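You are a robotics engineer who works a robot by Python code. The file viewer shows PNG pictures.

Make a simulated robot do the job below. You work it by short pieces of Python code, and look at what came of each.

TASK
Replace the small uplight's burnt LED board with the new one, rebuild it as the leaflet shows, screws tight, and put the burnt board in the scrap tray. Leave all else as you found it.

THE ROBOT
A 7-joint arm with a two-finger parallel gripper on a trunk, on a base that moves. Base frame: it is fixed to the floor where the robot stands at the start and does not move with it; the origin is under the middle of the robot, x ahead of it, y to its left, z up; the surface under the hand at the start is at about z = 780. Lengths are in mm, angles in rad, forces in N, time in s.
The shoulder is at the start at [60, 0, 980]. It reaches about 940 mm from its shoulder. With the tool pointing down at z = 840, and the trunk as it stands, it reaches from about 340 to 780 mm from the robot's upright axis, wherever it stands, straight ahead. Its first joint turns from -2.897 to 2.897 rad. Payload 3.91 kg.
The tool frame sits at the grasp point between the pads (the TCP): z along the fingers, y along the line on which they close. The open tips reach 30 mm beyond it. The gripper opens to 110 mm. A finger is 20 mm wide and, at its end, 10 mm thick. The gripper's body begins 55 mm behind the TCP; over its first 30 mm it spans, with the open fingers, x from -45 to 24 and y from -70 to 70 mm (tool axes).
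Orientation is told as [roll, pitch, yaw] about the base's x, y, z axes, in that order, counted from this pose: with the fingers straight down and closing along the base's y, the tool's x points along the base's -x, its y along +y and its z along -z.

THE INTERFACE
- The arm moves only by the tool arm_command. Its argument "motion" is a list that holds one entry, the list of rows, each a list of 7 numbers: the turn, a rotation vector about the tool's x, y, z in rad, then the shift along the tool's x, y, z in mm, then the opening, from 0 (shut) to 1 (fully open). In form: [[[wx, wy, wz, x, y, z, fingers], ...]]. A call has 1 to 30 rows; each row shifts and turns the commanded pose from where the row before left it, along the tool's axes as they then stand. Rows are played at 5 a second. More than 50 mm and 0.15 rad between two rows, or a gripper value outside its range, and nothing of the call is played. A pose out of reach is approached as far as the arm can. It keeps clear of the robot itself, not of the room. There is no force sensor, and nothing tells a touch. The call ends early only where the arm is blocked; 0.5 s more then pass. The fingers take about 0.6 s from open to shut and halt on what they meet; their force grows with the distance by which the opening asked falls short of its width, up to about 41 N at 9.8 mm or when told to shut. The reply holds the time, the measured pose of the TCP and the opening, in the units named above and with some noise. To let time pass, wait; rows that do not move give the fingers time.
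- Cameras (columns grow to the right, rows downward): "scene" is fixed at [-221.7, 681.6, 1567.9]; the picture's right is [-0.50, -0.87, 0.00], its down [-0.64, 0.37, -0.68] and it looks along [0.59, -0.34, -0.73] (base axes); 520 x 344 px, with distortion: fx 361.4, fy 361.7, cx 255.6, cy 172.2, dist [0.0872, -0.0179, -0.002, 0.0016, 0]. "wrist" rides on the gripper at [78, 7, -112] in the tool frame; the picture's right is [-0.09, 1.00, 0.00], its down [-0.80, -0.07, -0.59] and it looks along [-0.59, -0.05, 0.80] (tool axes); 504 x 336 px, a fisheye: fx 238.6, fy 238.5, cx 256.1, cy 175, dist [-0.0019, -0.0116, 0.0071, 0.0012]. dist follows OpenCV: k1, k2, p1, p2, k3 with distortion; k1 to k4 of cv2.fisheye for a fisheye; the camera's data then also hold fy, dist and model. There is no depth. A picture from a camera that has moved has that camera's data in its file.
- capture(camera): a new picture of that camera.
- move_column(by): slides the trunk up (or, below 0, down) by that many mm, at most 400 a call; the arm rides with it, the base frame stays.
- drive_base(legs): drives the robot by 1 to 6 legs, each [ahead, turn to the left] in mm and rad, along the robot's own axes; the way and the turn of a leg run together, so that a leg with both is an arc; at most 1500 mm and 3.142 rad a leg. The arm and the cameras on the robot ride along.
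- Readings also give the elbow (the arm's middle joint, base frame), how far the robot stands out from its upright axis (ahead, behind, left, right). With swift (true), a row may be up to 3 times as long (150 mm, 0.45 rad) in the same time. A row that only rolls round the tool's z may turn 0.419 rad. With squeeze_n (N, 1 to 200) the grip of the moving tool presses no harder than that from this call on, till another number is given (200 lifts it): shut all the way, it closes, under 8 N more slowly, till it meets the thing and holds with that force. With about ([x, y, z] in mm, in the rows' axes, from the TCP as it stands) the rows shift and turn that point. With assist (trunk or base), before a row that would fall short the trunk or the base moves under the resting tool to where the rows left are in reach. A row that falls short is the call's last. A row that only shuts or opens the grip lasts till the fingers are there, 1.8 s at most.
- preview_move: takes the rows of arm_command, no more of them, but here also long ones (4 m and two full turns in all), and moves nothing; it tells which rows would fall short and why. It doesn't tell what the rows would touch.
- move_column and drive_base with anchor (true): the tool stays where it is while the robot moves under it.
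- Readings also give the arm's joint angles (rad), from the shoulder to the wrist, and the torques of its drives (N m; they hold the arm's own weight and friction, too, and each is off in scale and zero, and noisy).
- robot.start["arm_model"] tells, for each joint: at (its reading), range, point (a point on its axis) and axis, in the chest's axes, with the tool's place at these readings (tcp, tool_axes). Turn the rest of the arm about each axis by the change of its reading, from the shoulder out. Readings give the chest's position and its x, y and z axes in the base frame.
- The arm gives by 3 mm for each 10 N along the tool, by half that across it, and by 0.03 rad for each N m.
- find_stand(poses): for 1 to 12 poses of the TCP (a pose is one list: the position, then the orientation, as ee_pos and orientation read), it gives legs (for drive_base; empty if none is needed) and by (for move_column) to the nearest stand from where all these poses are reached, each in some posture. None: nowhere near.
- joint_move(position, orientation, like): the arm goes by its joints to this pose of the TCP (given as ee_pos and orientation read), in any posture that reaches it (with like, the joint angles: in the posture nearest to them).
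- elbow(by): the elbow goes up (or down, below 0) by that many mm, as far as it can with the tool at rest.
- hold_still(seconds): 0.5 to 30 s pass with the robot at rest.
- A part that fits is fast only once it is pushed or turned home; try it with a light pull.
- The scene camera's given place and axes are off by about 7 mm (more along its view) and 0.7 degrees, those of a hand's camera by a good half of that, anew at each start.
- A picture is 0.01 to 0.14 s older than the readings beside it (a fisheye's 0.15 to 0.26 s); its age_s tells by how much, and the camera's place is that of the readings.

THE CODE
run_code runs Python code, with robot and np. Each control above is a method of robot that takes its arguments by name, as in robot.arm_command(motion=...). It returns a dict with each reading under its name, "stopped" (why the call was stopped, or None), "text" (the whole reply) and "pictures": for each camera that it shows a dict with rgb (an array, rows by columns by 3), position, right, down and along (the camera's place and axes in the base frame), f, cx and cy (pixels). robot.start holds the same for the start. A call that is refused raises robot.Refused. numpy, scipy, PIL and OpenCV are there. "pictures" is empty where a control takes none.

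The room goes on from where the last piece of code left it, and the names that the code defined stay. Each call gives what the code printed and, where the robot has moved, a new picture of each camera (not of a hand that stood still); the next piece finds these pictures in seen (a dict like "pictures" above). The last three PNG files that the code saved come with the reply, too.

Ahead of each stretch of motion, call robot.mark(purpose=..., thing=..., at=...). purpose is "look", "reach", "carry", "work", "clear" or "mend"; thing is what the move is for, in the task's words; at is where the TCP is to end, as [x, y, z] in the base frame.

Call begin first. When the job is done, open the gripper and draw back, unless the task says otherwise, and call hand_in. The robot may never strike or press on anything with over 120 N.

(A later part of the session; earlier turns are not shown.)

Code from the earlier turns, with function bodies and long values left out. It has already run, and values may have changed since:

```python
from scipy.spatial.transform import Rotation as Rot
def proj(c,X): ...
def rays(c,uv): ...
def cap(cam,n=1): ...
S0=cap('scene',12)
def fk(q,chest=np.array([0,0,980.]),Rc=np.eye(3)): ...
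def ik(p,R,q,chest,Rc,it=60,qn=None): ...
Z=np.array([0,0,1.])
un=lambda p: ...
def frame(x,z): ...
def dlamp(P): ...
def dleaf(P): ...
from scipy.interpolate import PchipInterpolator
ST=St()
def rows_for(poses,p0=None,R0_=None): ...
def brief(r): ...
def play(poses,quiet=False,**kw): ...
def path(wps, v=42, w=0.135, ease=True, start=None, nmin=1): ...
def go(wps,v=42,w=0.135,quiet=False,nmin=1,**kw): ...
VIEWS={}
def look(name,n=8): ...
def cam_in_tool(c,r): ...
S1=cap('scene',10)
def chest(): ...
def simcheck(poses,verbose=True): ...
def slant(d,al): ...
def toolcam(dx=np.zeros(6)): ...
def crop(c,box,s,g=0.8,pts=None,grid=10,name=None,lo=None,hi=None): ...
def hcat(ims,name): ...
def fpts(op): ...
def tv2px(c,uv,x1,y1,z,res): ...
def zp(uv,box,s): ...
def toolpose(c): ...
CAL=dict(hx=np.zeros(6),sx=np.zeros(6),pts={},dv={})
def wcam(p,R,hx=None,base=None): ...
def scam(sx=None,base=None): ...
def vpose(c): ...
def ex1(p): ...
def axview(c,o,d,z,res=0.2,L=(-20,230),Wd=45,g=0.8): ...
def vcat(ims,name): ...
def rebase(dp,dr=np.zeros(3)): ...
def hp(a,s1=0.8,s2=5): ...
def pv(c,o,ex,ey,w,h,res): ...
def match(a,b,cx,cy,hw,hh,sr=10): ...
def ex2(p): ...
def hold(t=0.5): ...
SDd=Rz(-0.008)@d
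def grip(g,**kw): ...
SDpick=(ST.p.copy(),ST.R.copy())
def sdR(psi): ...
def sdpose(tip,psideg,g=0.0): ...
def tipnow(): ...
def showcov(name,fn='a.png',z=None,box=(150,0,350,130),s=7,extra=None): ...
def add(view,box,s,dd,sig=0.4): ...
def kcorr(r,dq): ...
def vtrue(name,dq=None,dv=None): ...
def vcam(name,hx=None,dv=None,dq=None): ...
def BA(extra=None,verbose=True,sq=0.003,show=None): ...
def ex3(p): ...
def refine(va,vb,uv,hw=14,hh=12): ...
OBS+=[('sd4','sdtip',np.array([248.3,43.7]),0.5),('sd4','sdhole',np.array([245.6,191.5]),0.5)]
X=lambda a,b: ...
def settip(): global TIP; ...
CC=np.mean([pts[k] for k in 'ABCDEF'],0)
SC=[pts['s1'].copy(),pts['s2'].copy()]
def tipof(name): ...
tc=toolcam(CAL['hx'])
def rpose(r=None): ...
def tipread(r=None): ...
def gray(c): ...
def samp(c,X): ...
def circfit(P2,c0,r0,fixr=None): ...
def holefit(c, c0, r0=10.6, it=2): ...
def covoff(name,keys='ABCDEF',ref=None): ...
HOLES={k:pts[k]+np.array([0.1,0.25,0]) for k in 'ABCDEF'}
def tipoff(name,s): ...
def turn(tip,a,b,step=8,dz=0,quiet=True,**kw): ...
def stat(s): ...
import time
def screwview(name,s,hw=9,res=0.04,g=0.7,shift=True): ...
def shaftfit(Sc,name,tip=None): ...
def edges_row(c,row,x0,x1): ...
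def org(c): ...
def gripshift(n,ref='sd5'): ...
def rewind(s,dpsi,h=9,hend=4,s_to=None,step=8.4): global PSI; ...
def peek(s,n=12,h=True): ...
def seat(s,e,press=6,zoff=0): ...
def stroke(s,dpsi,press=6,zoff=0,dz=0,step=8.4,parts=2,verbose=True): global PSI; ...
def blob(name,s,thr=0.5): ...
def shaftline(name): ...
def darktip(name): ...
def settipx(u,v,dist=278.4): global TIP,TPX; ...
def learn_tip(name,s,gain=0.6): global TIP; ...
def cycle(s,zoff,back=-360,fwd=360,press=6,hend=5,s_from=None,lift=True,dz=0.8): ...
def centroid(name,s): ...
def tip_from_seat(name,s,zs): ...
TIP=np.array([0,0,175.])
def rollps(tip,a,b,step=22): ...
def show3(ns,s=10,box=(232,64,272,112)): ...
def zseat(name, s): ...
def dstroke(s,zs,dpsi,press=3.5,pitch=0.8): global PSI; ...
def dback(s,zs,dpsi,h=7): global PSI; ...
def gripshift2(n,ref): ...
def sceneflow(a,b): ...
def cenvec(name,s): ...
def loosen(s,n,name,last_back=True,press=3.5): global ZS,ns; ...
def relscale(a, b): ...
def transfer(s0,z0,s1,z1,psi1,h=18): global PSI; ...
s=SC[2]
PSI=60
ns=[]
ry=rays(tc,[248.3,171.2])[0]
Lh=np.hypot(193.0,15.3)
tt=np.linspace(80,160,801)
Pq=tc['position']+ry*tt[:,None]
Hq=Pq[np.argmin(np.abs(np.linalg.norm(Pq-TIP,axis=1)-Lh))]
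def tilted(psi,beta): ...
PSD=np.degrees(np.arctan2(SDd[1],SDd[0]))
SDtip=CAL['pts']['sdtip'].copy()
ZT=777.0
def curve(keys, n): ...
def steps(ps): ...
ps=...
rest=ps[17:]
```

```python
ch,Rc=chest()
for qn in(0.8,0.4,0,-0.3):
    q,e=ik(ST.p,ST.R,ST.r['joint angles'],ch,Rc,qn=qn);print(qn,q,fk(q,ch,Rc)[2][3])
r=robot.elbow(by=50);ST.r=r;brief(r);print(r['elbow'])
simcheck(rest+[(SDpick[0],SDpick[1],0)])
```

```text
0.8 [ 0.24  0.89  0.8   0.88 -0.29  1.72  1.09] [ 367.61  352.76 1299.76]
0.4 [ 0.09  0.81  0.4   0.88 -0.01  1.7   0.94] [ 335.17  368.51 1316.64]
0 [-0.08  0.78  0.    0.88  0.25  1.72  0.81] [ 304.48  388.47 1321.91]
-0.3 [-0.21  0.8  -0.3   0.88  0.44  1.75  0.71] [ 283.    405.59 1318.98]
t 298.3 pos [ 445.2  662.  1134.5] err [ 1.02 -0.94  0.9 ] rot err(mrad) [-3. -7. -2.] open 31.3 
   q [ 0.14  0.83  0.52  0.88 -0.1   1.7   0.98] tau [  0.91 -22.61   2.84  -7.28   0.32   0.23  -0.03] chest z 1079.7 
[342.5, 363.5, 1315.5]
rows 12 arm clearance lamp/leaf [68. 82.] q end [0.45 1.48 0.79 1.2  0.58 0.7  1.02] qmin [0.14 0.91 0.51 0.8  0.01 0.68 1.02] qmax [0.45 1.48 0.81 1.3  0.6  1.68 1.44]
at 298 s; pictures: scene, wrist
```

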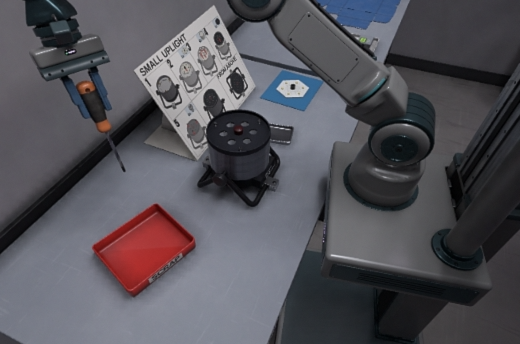

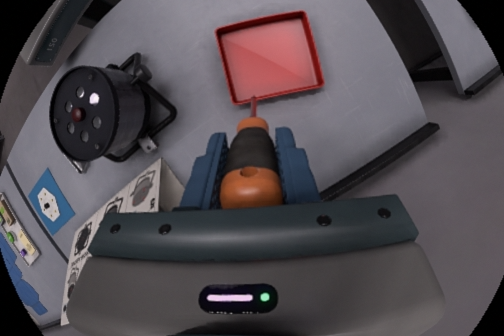

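```python
rest=path([(rest[4][0],rest[4][1],0),(rest[8][0],rest[8][1],0)])
steps(rest);simcheck(rest)
play(rest);print(ST.r['elbow'])
r=robot.elbow(by=60);ST.r=r;brief(r);print(r['elbow'])
simcheck(path([(SDpick[0],SDpick[1],0)]))
```

```text
max turn 0.132 max shift 41.2 11
rows 11 arm clearance lamp/leaf [145. 127.] q end [0.42 1.24 0.75 1.3  0.59 0.71 1.18] qmin [ 0.15  0.85  0.52  0.84 -0.05  0.71  1.03] qmax [0.42 1.24 0.75 1.3  0.59 1.7  1.41]
t 301.0 pos [435.4 764.3 897.1] err [2.28 2.36 0.13] rot err(mrad) [ 1. -6. -7.] open 31.3 
   q [0.41 1.23 0.72 1.29 0.62 0.72 1.16] tau [ -0.61 -24.59   6.4   -4.91   0.72   0.68   0.07] chest z 1079.7 
[449.7, 334.9, 1183.1]
t 302.1 pos [435.3 764.3 897.5] err [2.18 2.36 0.53] rot err(mrad) [ 2. -8. -6.] open 31.3 
   q [0.18 1.11 0.3  1.29 1.1  0.92 0.93] tau [  0.85 -25.54   3.44  -6.2    0.88   0.69   0.07] chest z 1079.6 
[400.0, 382.8, 1215.9]
rows 4 arm clearance lamp/leaf [ 96. 104.] q end [0.23 1.34 0.34 1.19 1.15 0.93 0.77] qmin [0.19 1.15 0.31 1.19 1.11 0.92 0.77] qmax [0.23 1.34 0.34 1.28 1.15 0.93 0.9 ]
at 302 s; pictures: scene, wrist
```

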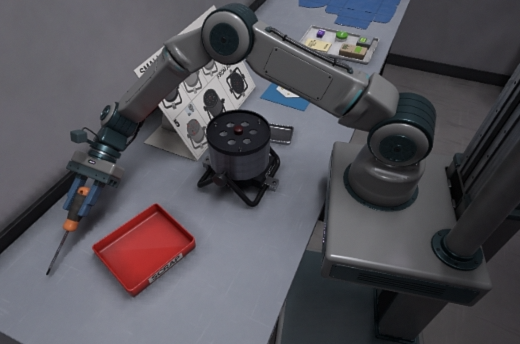

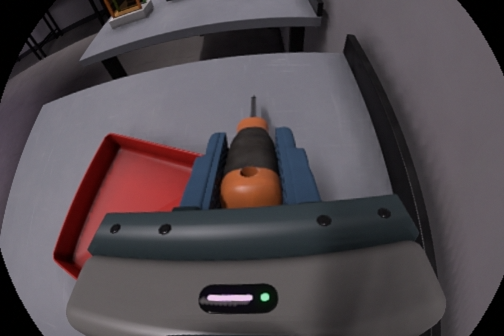

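```python
hold();c=look('p1',12)
hcat([crop(VIEWS[n],(215,75,290,210),7,g=0.6) for n in('h59','p1')],'a.png')
S6=cap('scene',30)
hcat([crop(c_,(205,108,272,160),11,g=0.5) for c_ in(S1,S6)],'b.png')
```

```text
at 303 s; pictures: scene, wrist, a.png, b.png
```

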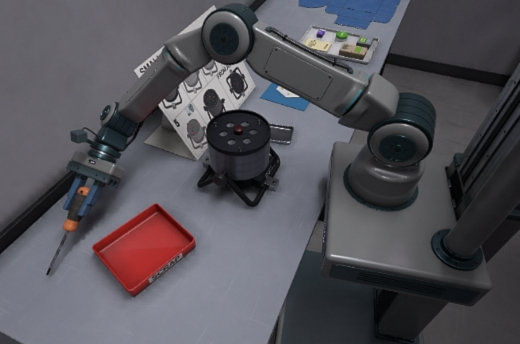

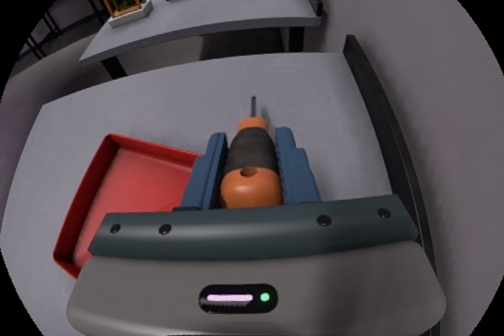

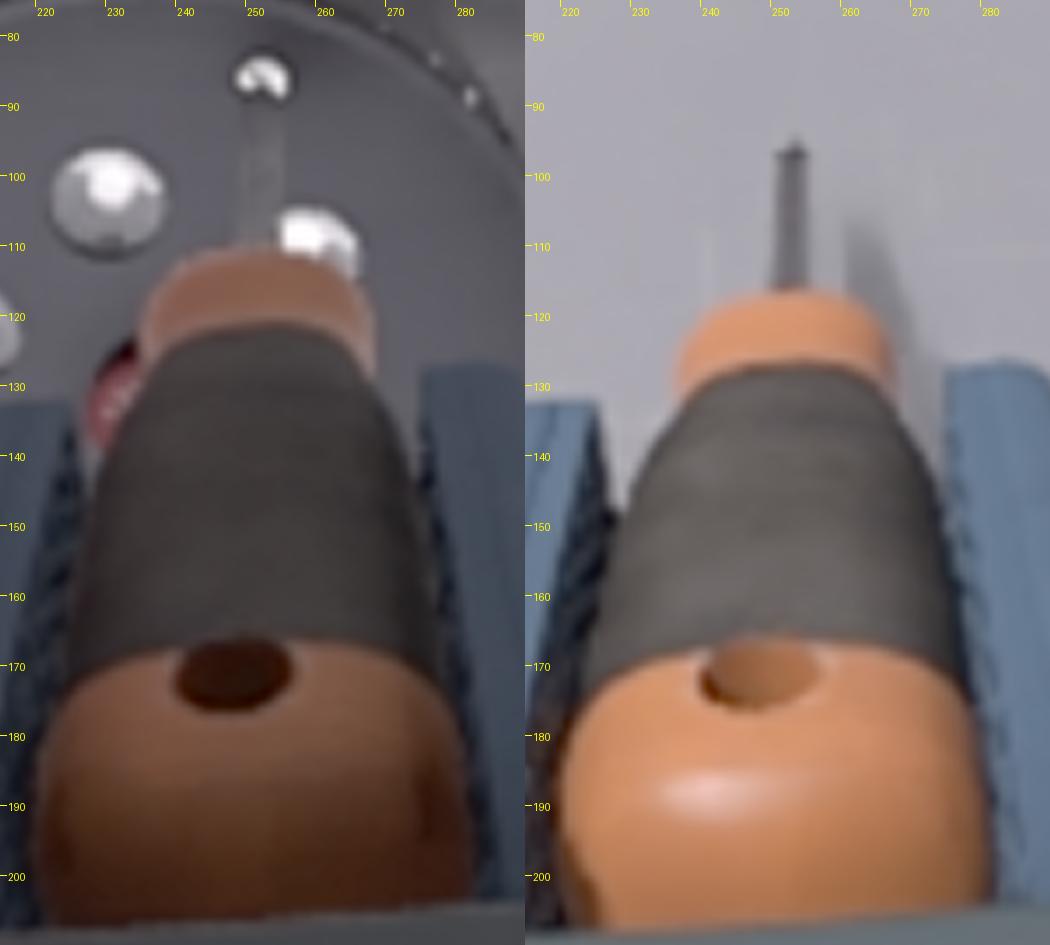

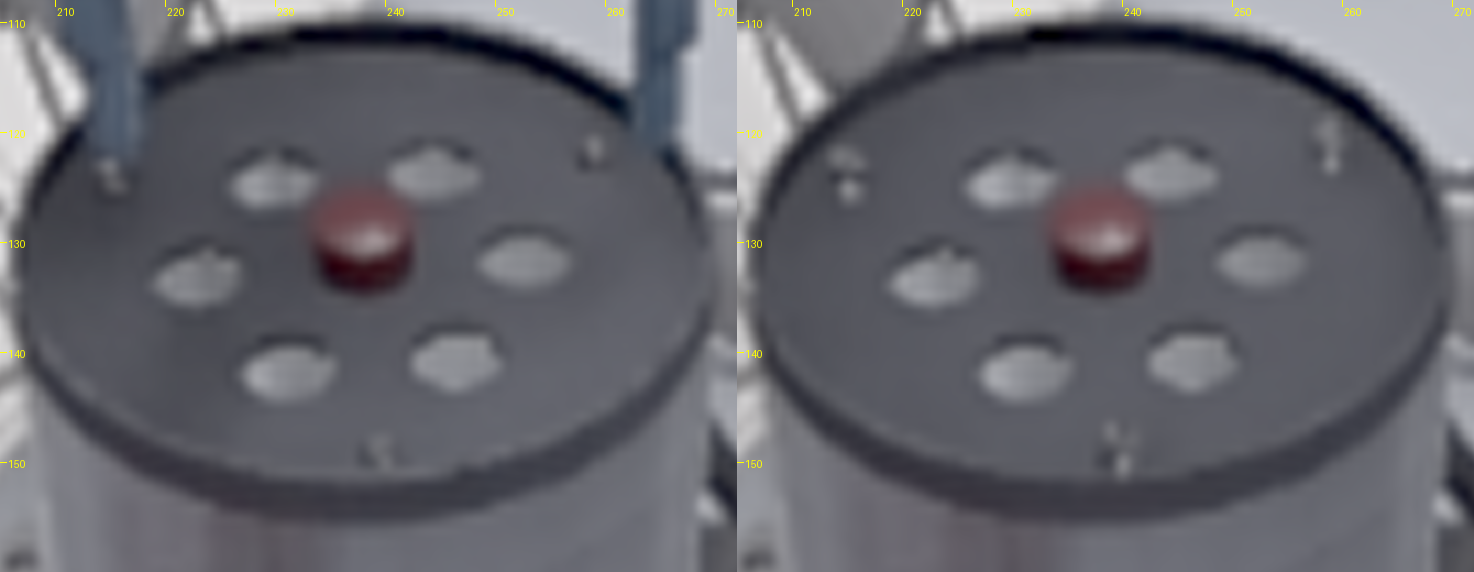

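```python
ry=rays(tc,[253.5,94.9])[0];tt=np.linspace(250,330,801);Pq=tc['position']+ry*tt[:,None];TIP=Pq[np.argmin(np.abs(np.linalg.norm(Pq-Hq,axis=1)-Lh))];print(TIP)
p,R=vtrue('p1');rebase(p-ST.p,Rot.from_matrix(R@ST.R.T).as_rotvec()*0.7)
Rg=SDpick[1];Gp=np.array([-5,0,-3.]);Lg=np.linalg.norm(TIP-Gp);tw=np.r_[SDtip[:2],ZT+1.5]
p_touch=tw-Rg@TIP;print('touch',p_touch)
def arc_pose(ztcp):
    zg=ztcp+(Rg@Gp)[2];hd=np.sqrt(Lg**2-(zg-tw[2])**2);g=np.r_[tw[:2]-SDd[:2]*hd,zg];return (g-Rg@Gp,Rg,0)
ps=path([(p_touch+Z*4,Rg,0)],v=16)+[arc_pose(z) for z in np.linspace(p_touch[2]-2,803.5,8)];ps.append(ps[-1])
print(ps[-1][0],SDpick[0]);simcheck(ps)
play(ps[:-9],quiet=True)
play(ps[-9:],squeeze_n=20);print(ST.r['elbow'])
c=look('p2');crop(c,(170,20,330,210),6,name='a.png')
S7=cap('scene',6);crop(S7,(30,150,170,300),7,name='b.png')
```

```text
[-11.23  -0.05 174.09]
touch [428.35 770.96 859.56]
[437.93 757.37 803.5 ] [440.93 754.47 802.5 ]
rows 13 arm clearance lamp/leaf [ 97. 107.] q end [0.22 1.34 0.34 1.19 1.15 0.92 0.77] qmin [0.19 1.13 0.31 1.19 1.11 0.91 0.77] qmax [0.22 1.34 0.35 1.28 1.16 0.92 0.92]
t 305.7 pos [438.7 757.5 805.2] err [0.77 0.13 1.7 ] rot err(mrad) [11.  7. -5.] open 31.7 
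   q [0.23 1.34 0.35 1.2  1.16 0.92 0.76] tau [ -0.09 -24.09   3.14  -4.8    0.34   0.45   0.01] chest z 1079.7 
[428.4, 384.9, 1136.1]
at 306 s; pictures: scene, wrist, a.png, b.png
```

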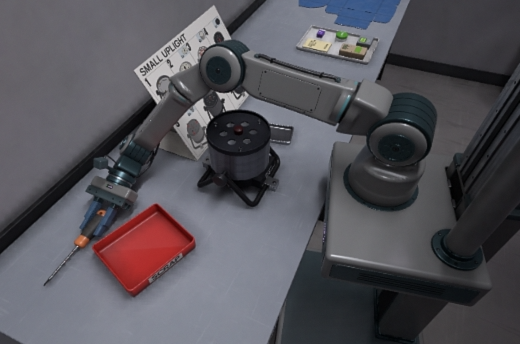

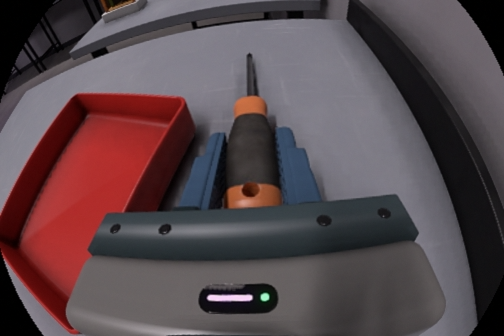

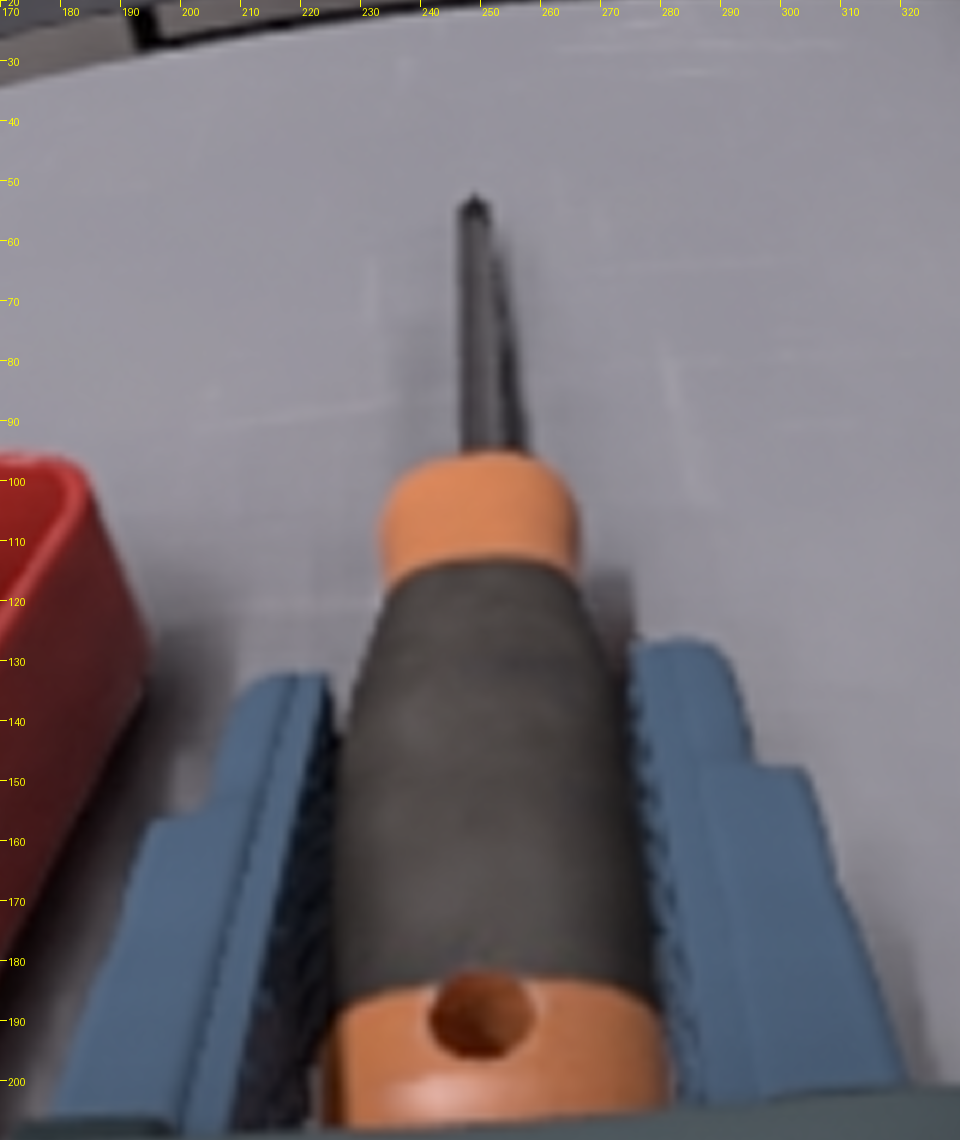

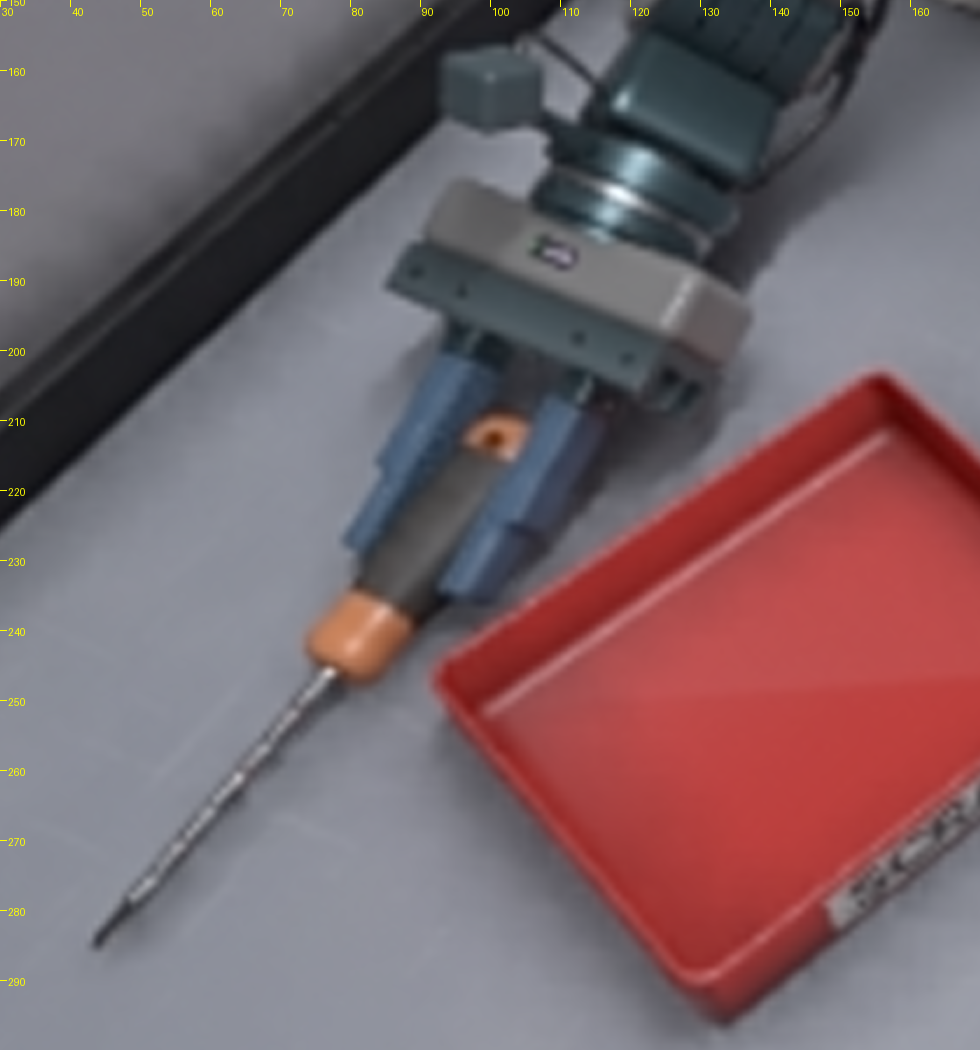

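```python
robot.mark(purpose='clear',thing='screwdriver',at=list(map(float,ST.p+Z*60)))
p1=ST.p-Z*2.2
play([(p1,Rg,0),(p1,Rg,0.33),(p1,Rg,0.40),(p1,Rg,0.47)],squeeze_n=200)
go([(ST.p+Z*55-SDd*8,None,0.52)],v=28)
c=look('p3');crop(c,(170,20,330,210),5,name='a.png')
S7=cap('scene',6);hcat([crop(x,(30,195,130,300),7) for x in(S0,S7)],'b.png')
```

```text
t 306.9 pos [439.  756.6 801.6] err [ 1.07 -0.77  0.3 ] rot err(mrad) [ 5.  2. -6.] open 51.2 
   q [0.23 1.34 0.35 1.2  1.16 0.92 0.76] tau [  0.01 -25.32   3.8   -5.26   0.62   0.86   0.07] chest z 1079.7 
t 308.2 pos [442.8 749.8 856.6] err [ 0.24 -1.04  0.3 ] rot err(mrad) [ 3.  0. -6.] open 56.4 
   q [0.25 1.22 0.36 1.29 1.15 0.92 0.8 ] tau [ -0.29 -23.7    3.82  -5.86   0.7    0.71  -0.06] chest z 1079.7
at 308 s; pictures: scene, wrist, a.png, b.png
```

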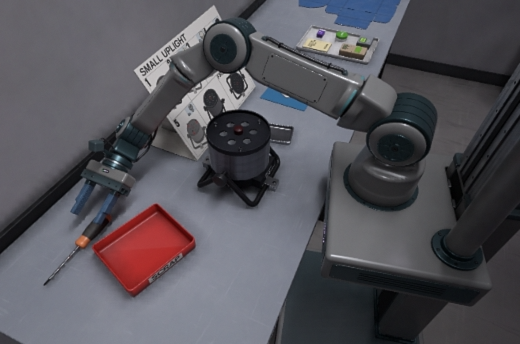

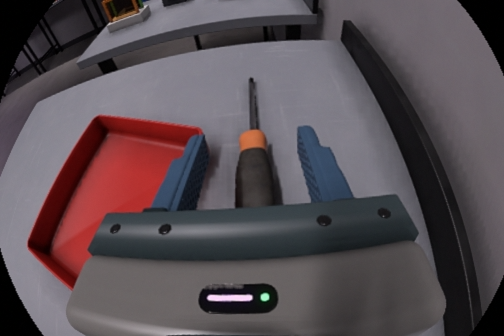

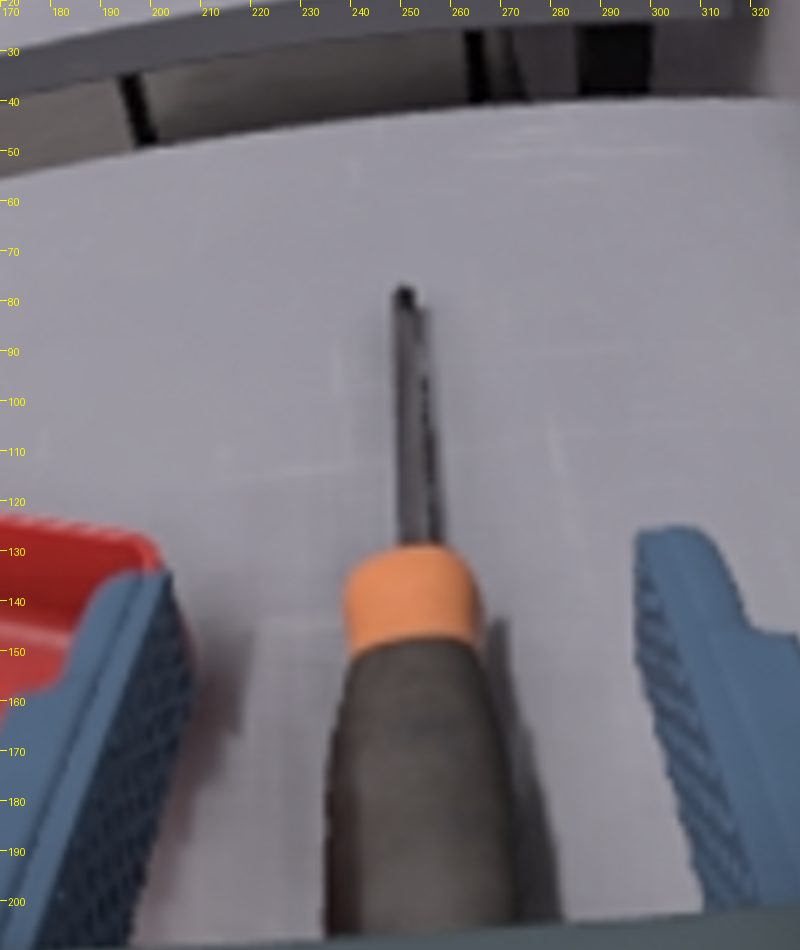

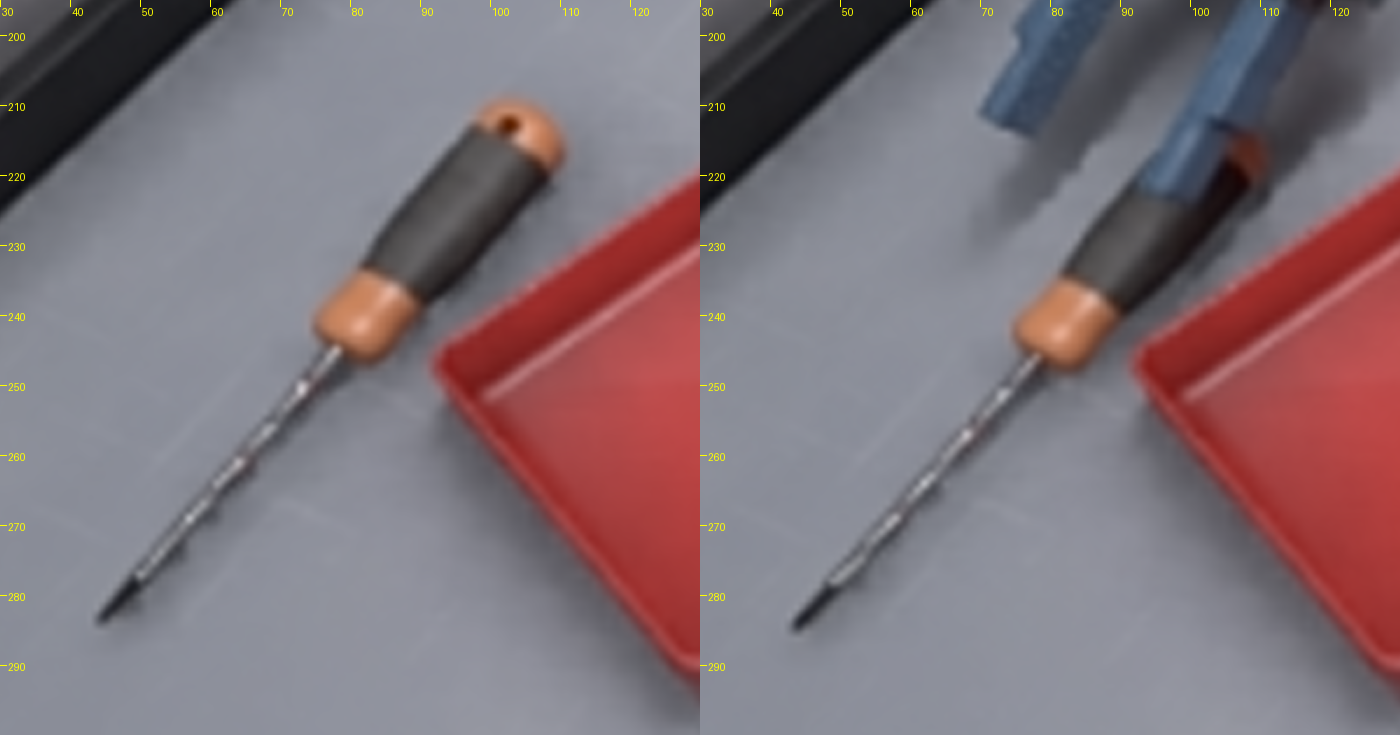

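```python
def dn(psi): return tilted(psi,90)
PC=156
ps=path([(np.array([435,690,975.]),tilted(135,48),0.5),(np.array([422,480,1045.]),tilted(150,82),0.45),(np.r_[CC[:2],1018],dn(PC),0.42)])
simcheck(ps);robot.mark(purpose='reach',thing='front cover',at=[float(CC[0]),float(CC[1]),975])
play(ps);hold();c=look('c1',16);print(covoff('c1'),vtrue('c1')[0]-ST.p)
crop(c,(130,0,390,210),6,g=0.55,name='a.png',pts=proj(vcam('c1'),[x+Z*4 for x in SC]+[CC+Z*z for z in(0,10,15,20)]))
```

```text
rows 13 arm clearance lamp/leaf [144. 117.] q end [ 0.03  0.15 -0.21  2.23  0.04  0.76  1.01] qmin [-0.02  0.15 -0.21  1.31  0.04  0.76  0.88] qmax [0.23 1.14 0.32 2.23 1.1  1.04 1.17]
t 311.4 pos [ 420.2  364.7 1018.5] err [ 0.42 -0.01  0.5 ] rot err(mrad) [ 1.  2. -3.] open 47.1 
   q [ 0.04  0.15 -0.2   2.24  0.04  0.76  1.01] tau [ 0.75 -9.36 -0.67 -6.49 -0.03 -0.03 -0.07] chest z 1079.7 
(array([1.52, 0.56]), 6) [ 1.08 -0.88  0.19]
at 312 s; pictures: scene, wrist, a.png
```

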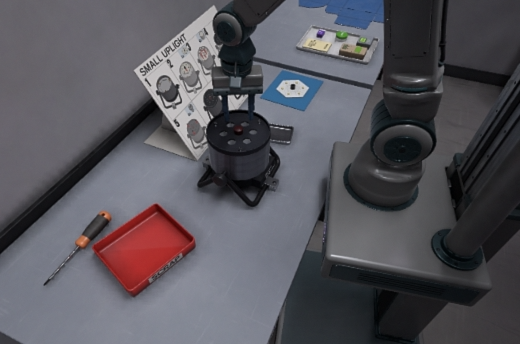

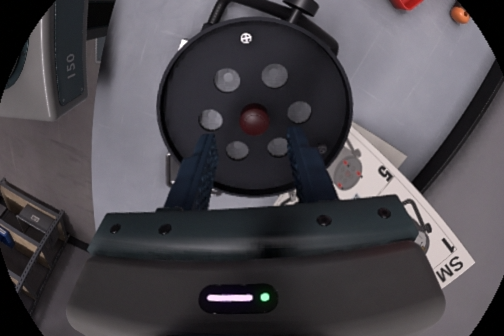

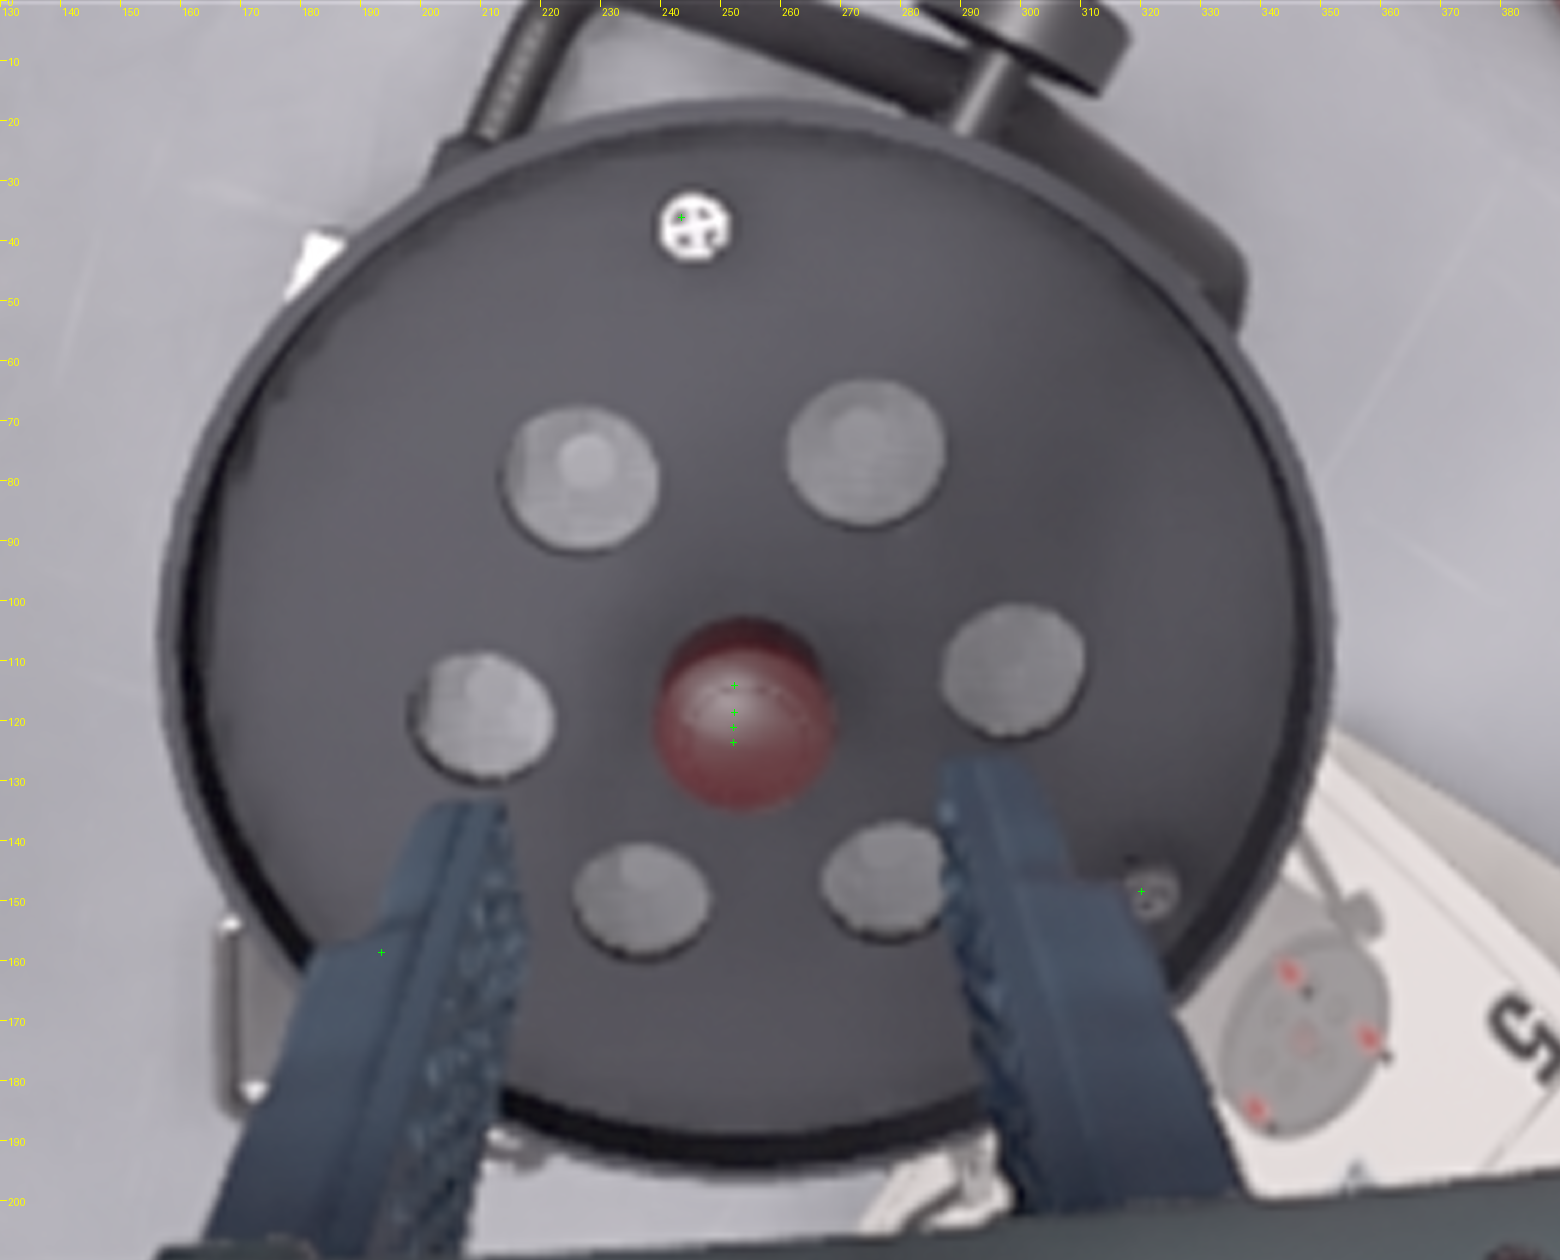

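```python
OBS=[o_ for o_ in OBS if not(o_[0] in('h1','cover1','start2') and o_[1] in list('ABCDEF'))]
for n in('start2','cover1','h1','h4','h7','h12','h14','h16','h19','h28','h31','h32','h33','h36','h38','h40','h43','h52','c1'):
    c=vcam(n)
    for k in 'ABCDEF':
        r=holefit(c,HOLES[k]+np.r_[covoff(n)[0],0],10.3)
        if r is not None and r[1]<0.25 and abs(r[0][2]-10.35)<0.3: OBS.append((n,k,proj(c,np.r_[r[0][:2],HOLES[k][2]])[0],0.2))
def ex4(p):
    H=np.array([p[k] for k in 'ABCDEF']);c0=H.mean(0);v=H-c0;z=(v[:,0]+1j*v[:,1])*np.exp(1j*np.radians(60)*np.arange(6));z=z-z.mean()
    return np.r_[ex3(p),z.real/0.05,z.imag/0.05]
t0=time.time();BA(ex4,sq=0.0015,show=['A','D','s1','s2','t0','mat1','L1','sdtip']);print(time.time()-t0)
```

```text
c1 rms 0.09 {}
cover1 rms 0.08 {}
h1 rms 0.09 {}
h12 rms 0.19 {}
h14 rms 0.06 {}
h16 rms 0.12 {}
h19 rms 0.19 {}
h28 rms 0.07 {}
h31 rms 0.05 {}
h32 rms 0.07 {}
h33 rms 0.06 {}
h36 rms 0.07 {}
h38 rms 0.06 {}
h4 rms 0.07 {}
h40 rms 0.07 {}
h43 rms 0.08 {}
h52 rms 0.04 {}
h7 rms 0.06 {}
sd1 rms 0.13 {}
sd2 rms 0.06 {}
sd2b rms 0.07 {}
sd3 rms 0.13 {}
sd4 rms 0.08 {}
start rms 0.31 {}
start2 rms 0.12 {}
scene rms 0.16 {}
T h1 [22.58 -3.56]
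cost 124.2 hx [-1.53  1.84  0.48] [ 1.52 -7.38 -3.34] sx [11.65 -7.03 -3.63] [ 9.17  0.78 12.58] fp [0.61 9.54] 
dq [ 0.05  0.08  0.35  0.    0.19 -0.02  0.13 -0.22 -0.13] [1.48 0.85 1.18 1.26 1.   1.08 1.38 1.28 1.18]
c1 [-0.26  0.22 -0.08] [0.29 0.64 1.5 ] kin [-0.04  0.14  0.04]
cover1 [-2.21 -3.92  3.55] [-4.6   1.1  15.96] kin [-0.04  0.14  0.03]
h1 [ 0.77 -0.05 -0.43] [ 0.43 -2.51 -1.91] kin [-0.08  0.13  0.03]
h12 [-0.25  0.17 -0.03] [ 0.06  0.91 -1.99] kin [-0.09  0.12  0.04]
h14 [ 0.01 -0.21  0.13] [-0.91 -0.05  0.8 ] kin [-0.05  0.11  0.07]
h16 [-0.12 -0.29  0.01] [-0.42  0.45 -0.7 ] kin [-0.09  0.12  0.04]
h19 [-0.13  0.14 -0.21] [0.79 0.12 0.89] kin [-0.08  0.05  0.13]
h28 [0.05 0.07 0.31] [ 0.53 -0.13 -0.19] kin [-0.05  0.1   0.11]
h31 [0.09 0.15 0.07] [ 0.35 -0.26 -0.55] kin [-0.07  0.12  0.07]
h32 [-0.31 -0.49  0.3 ] [-1.74  0.88 -1.44] kin [-0.07  0.08  0.1 ]
h33 [-0.09 -0.1  -0.05] [-0.15  0.41 -1.61] kin [-0.07  0.12  0.08]
h36 [-0.1  -0.23  0.04] [-0.69  0.47  0.65] kin [-0.05  0.01  0.12]
h38 [ 0.19 -0.11  0.11] [-0.34 -0.69 -1.04] kin [-0.03  0.13  0.08]
h4 [-0.14  0.1  -0.19] [ 0.65  0.21 -0.92] kin [-0.09  0.11  0.04]
h40 [-0.13 -0.16  0.05] [-0.34  0.32  0.61] kin [-0.03  0.13  0.08]
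h43 [0.18 0.05 0.12] [ 0.44 -0.87  1.6 ] kin [-0.04  0.03  0.12]
h52 [-0.02 -0.26  0.08] [-0.9   0.11 -0.06] kin [-0.06  0.15  0.07]
h7 [ 0.33  0.24 -0.2 ] [ 1.3  -1.09  1.08] kin [-0.07  0.02  0.16]
sd1 [-0.68 -0.05  1.08] [-0.17  0.98 -0.81] kin [-0.09  0.15  0.2 ]
sd2 [-0.73 -0.16  0.34] [0.42 0.16 0.29] kin [-0.02  0.16  0.24]
sd2b [-0.05  0.14  0.05] [-0.04  0.11  0.78] kin [-0.02  0.16  0.24]
sd3 [ 0.17 -0.97  0.95] [ 0.65  0.35 -0.6 ] kin [-0.    0.16  0.25]
sd4 [ 0.13  0.26 -0.12] [-0.7  -0.52 -0.76] kin [-0.    0.16  0.25]
start [ 0.01 -0.07 -0.01] [-0.48  0.07  0.28] kin [-0.08  0.13  0.06]
start2 [-0.01  0.71 -0.01] [ 0.81 -1.48  1.94] kin [-0.02  0.11  0.05]
A [458.35 370.45 942.2 ] [0.75 0.75 0.75]
D [382.91 362.49 942.2 ] [0.67 0.65 0.74]
s1 [360.36 393.28 946.95] [0.73 0.69 0.89]
s2 [427.33 300.78 946.95] [0.76 0.81 0.89]
t0 [345.97 839.72 777.38] [1.88 1.74 1.62]
mat1 [574.86  35.73 778.35] [1.87 2.04 1.71]
L1 [662.89  -1.41 783.5 ] [2.53 2.64 2.31]
sdtip [339.85 896.59 782.98] [1.82 1.89 1.56]
19.407968759536743
at 312 s; pictures: none, as the robot has not moved
```

```python
TOBS=[]
SC_old=[x.copy() for x in SC];HOLES_old=dict(HOLES)
BA(ex4,False,sq=0.001);pts=CAL['pts'];print(CAL['hx'][:3],CAL['hx'][3:]*1000,CAL['sx'][:3],CAL['sx'][3:]*1000,pts['t0'],pts['mat1'],pts['L1'])
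HOLES={k:pts[k].copy() for k in 'ABCDEF'};CC=np.mean(list(HOLES.values()),0);tc=toolcam(CAL['hx'])
cz=lambda p:p[0]+1j*p[1]
Co=np.mean(list(HOLES_old.values()),0);k_=np.mean([cz(HOLES[k]-CC)/cz(HOLES_old[k]-Co) for k in 'ABCDEF'])
SC=[np.array([(cz(x-Co)*k_).real+CC[0],(cz(x-Co)*k_).imag+CC[1],x[2]+CC[2]-Co[2]]) for x in SC_old]
print(CC,Co,k_,[np.round([abs(cz(x-CC)),np.degrees(np.angle(cz(x-CC))),x[2]],2) for x in SC],[np.round([abs(cz(x-CC)),np.degrees(np.angle(cz(x-CC)))],2) for x in HOLES.values()])
def sync(name,gain=1.0,off=None):
    p,R=vtrue(name)
    if off is not None: p=p-np.r_[off[:2],0]
    rebase((p-VIEWS[name]['cmd'][0])*gain,Rot.from_matrix(R@VIEWS[name]['cmd'][1].T).as_rotvec()*0.5*gain)
print(covoff('c1'));sync('c1',off=covoff('c1')[0])
ZP=CC[2];print('plate',ZP)
go([(np.r_[CC[:2],ZP+30+3.5],dn(PC),0.36)],v=20);hold();c=look('c2',12);print(covoff('c2'),vtrue('c2')[0]-ST.p)
crop(c,(130,0,390,210),6,g=0.55,name='a.png',pts=proj(vcam('c2'),[x+Z*4 for x in SC]+[CC+Z*z for z in(0,10,15,20)]))
```

```text
[-1.54  1.85  0.36] [ 1.05 -7.31 -3.26] [11.75 -5.98 -6.  ] [ 7.45  0.26 11.44] [346.07 839.51 777.38] [574.96  35.73 778.32] [663.21  -1.63 783.21]
[420.7  366.45 942.  ] [419.88 364.96 940.49] (0.993493624166184+0.00030295801296288655j) [array([ 65.95, 156.17, 946.98]), array([ 66.04, -83.76, 946.98]), array([ 65.6 ,  35.76, 946.98])] [array([37.97,  6.02]), array([ 37.95, -54.  ]), array([  37.94, -113.95]), array([  37.95, -173.97]), array([ 37.95, 126.06]), array([37.97, 66.06])]
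(array([0.01, 0.  ]), 6)
plate 942.003739133727
t 313.2 pos [420.9 366.8 975.3] err [ 0.2   0.35 -0.2 ] rot err(mrad) [-2.  4. -3.] open 44.0 
   q [ 0.05  0.24 -0.19  2.27  0.08  0.64  0.98] tau [  0.13 -11.8   -0.3   -5.49   0.02   0.1    0.08] chest z 1079.7 
(array([ 1.02, -0.28]), 5) [ 0.13  0.01 -0.26]
at 314 s; pictures: scene, wrist, a.png
```

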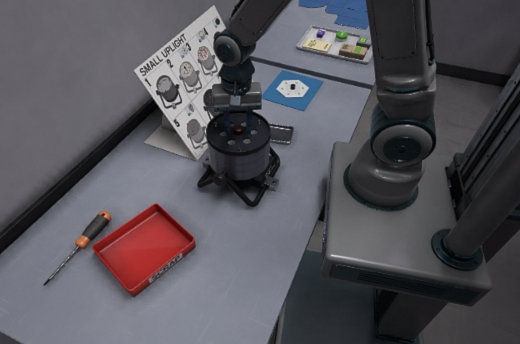

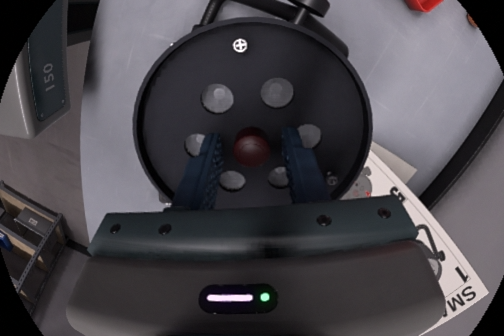

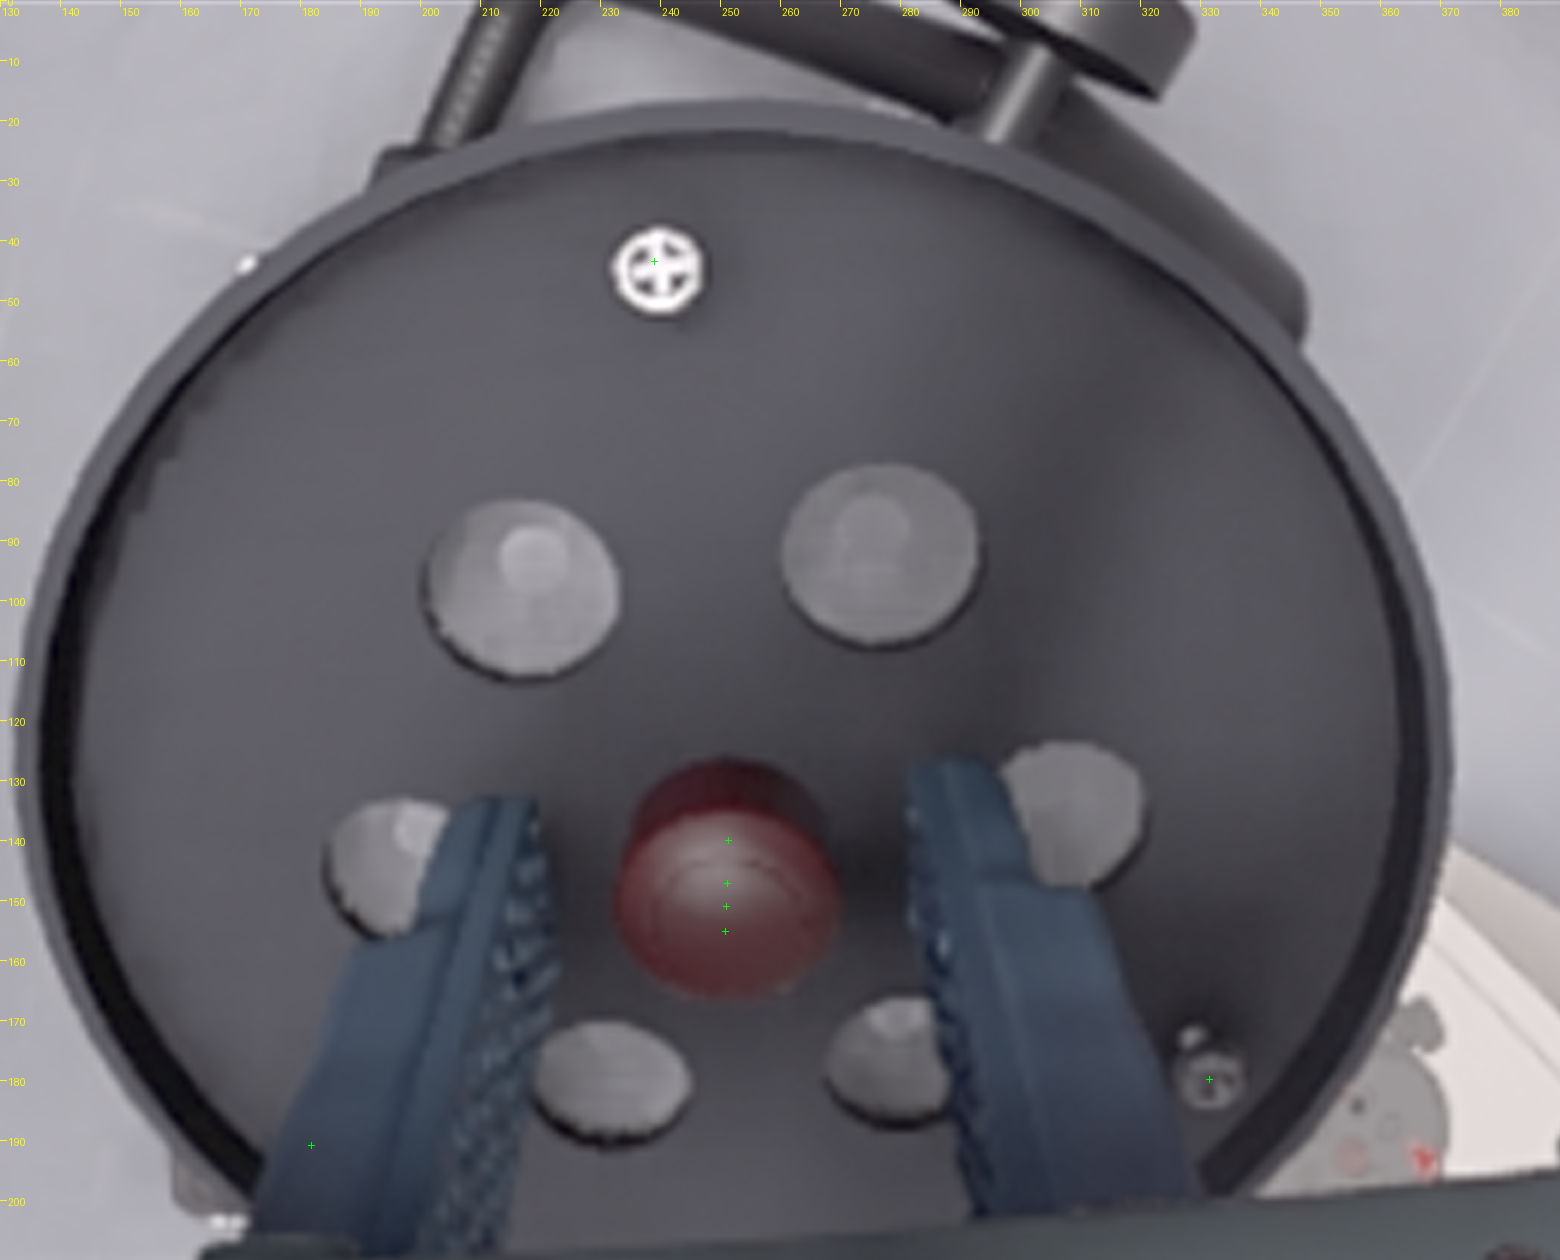

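```python
grip(0.0);hold();look('c3',12);CovPick=(ST.p.copy(),ST.R.copy())
robot.mark(purpose='carry',thing='front cover',at=list(map(float,ST.p+Z*10)))
go([(ST.p+Z*4,None,0)],v=3);go([(ST.p+Z*6,None,0)],v=4);hold();c=look('c4',12)
hcat([crop(VIEWS[n],(215,5,380,210),4.5,g=0.5) for n in('c3','c4')],'a.png')
S8=cap('scene',20);hcat([crop(c_,(200,100,276,175),10,g=0.5) for c_ in(S6,S8)],'b.png')
```

```text
t 314.2 pos [421.1 367.1 975.1] err [ 0.4   0.65 -0.4 ] rot err(mrad) [-2.  4. -3.] open 22.7 
   q [ 0.05  0.24 -0.19  2.27  0.08  0.64  0.98] tau [  0.14 -11.42  -0.37  -5.51   0.05   0.08   0.02] chest z 1079.7 
t 315.4 pos [420.5 366.9 979.3] err [-0.2   0.45 -0.2 ] rot err(mrad) [-2.  4. -3.] open 22.7 
   q [ 0.05  0.23 -0.19  2.27  0.07  0.65  0.99] tau [  0.53 -11.12   0.03  -6.05   0.17   0.14  -0.04] chest z 1079.7 
t 316.3 pos [420.4 366.2 982.5] err [-0.3  -0.25 -3.  ] rot err(mrad) [-11.  15.  -7.] open 22.9 
   q [ 0.04  0.23 -0.19  2.26  0.07  0.68  1.  ] tau [ -0.36 -14.58   0.31  -7.51   0.26   0.07  -0.11] chest z 1080.0
at 317 s; pictures: scene, wrist, a.png, b.png
```

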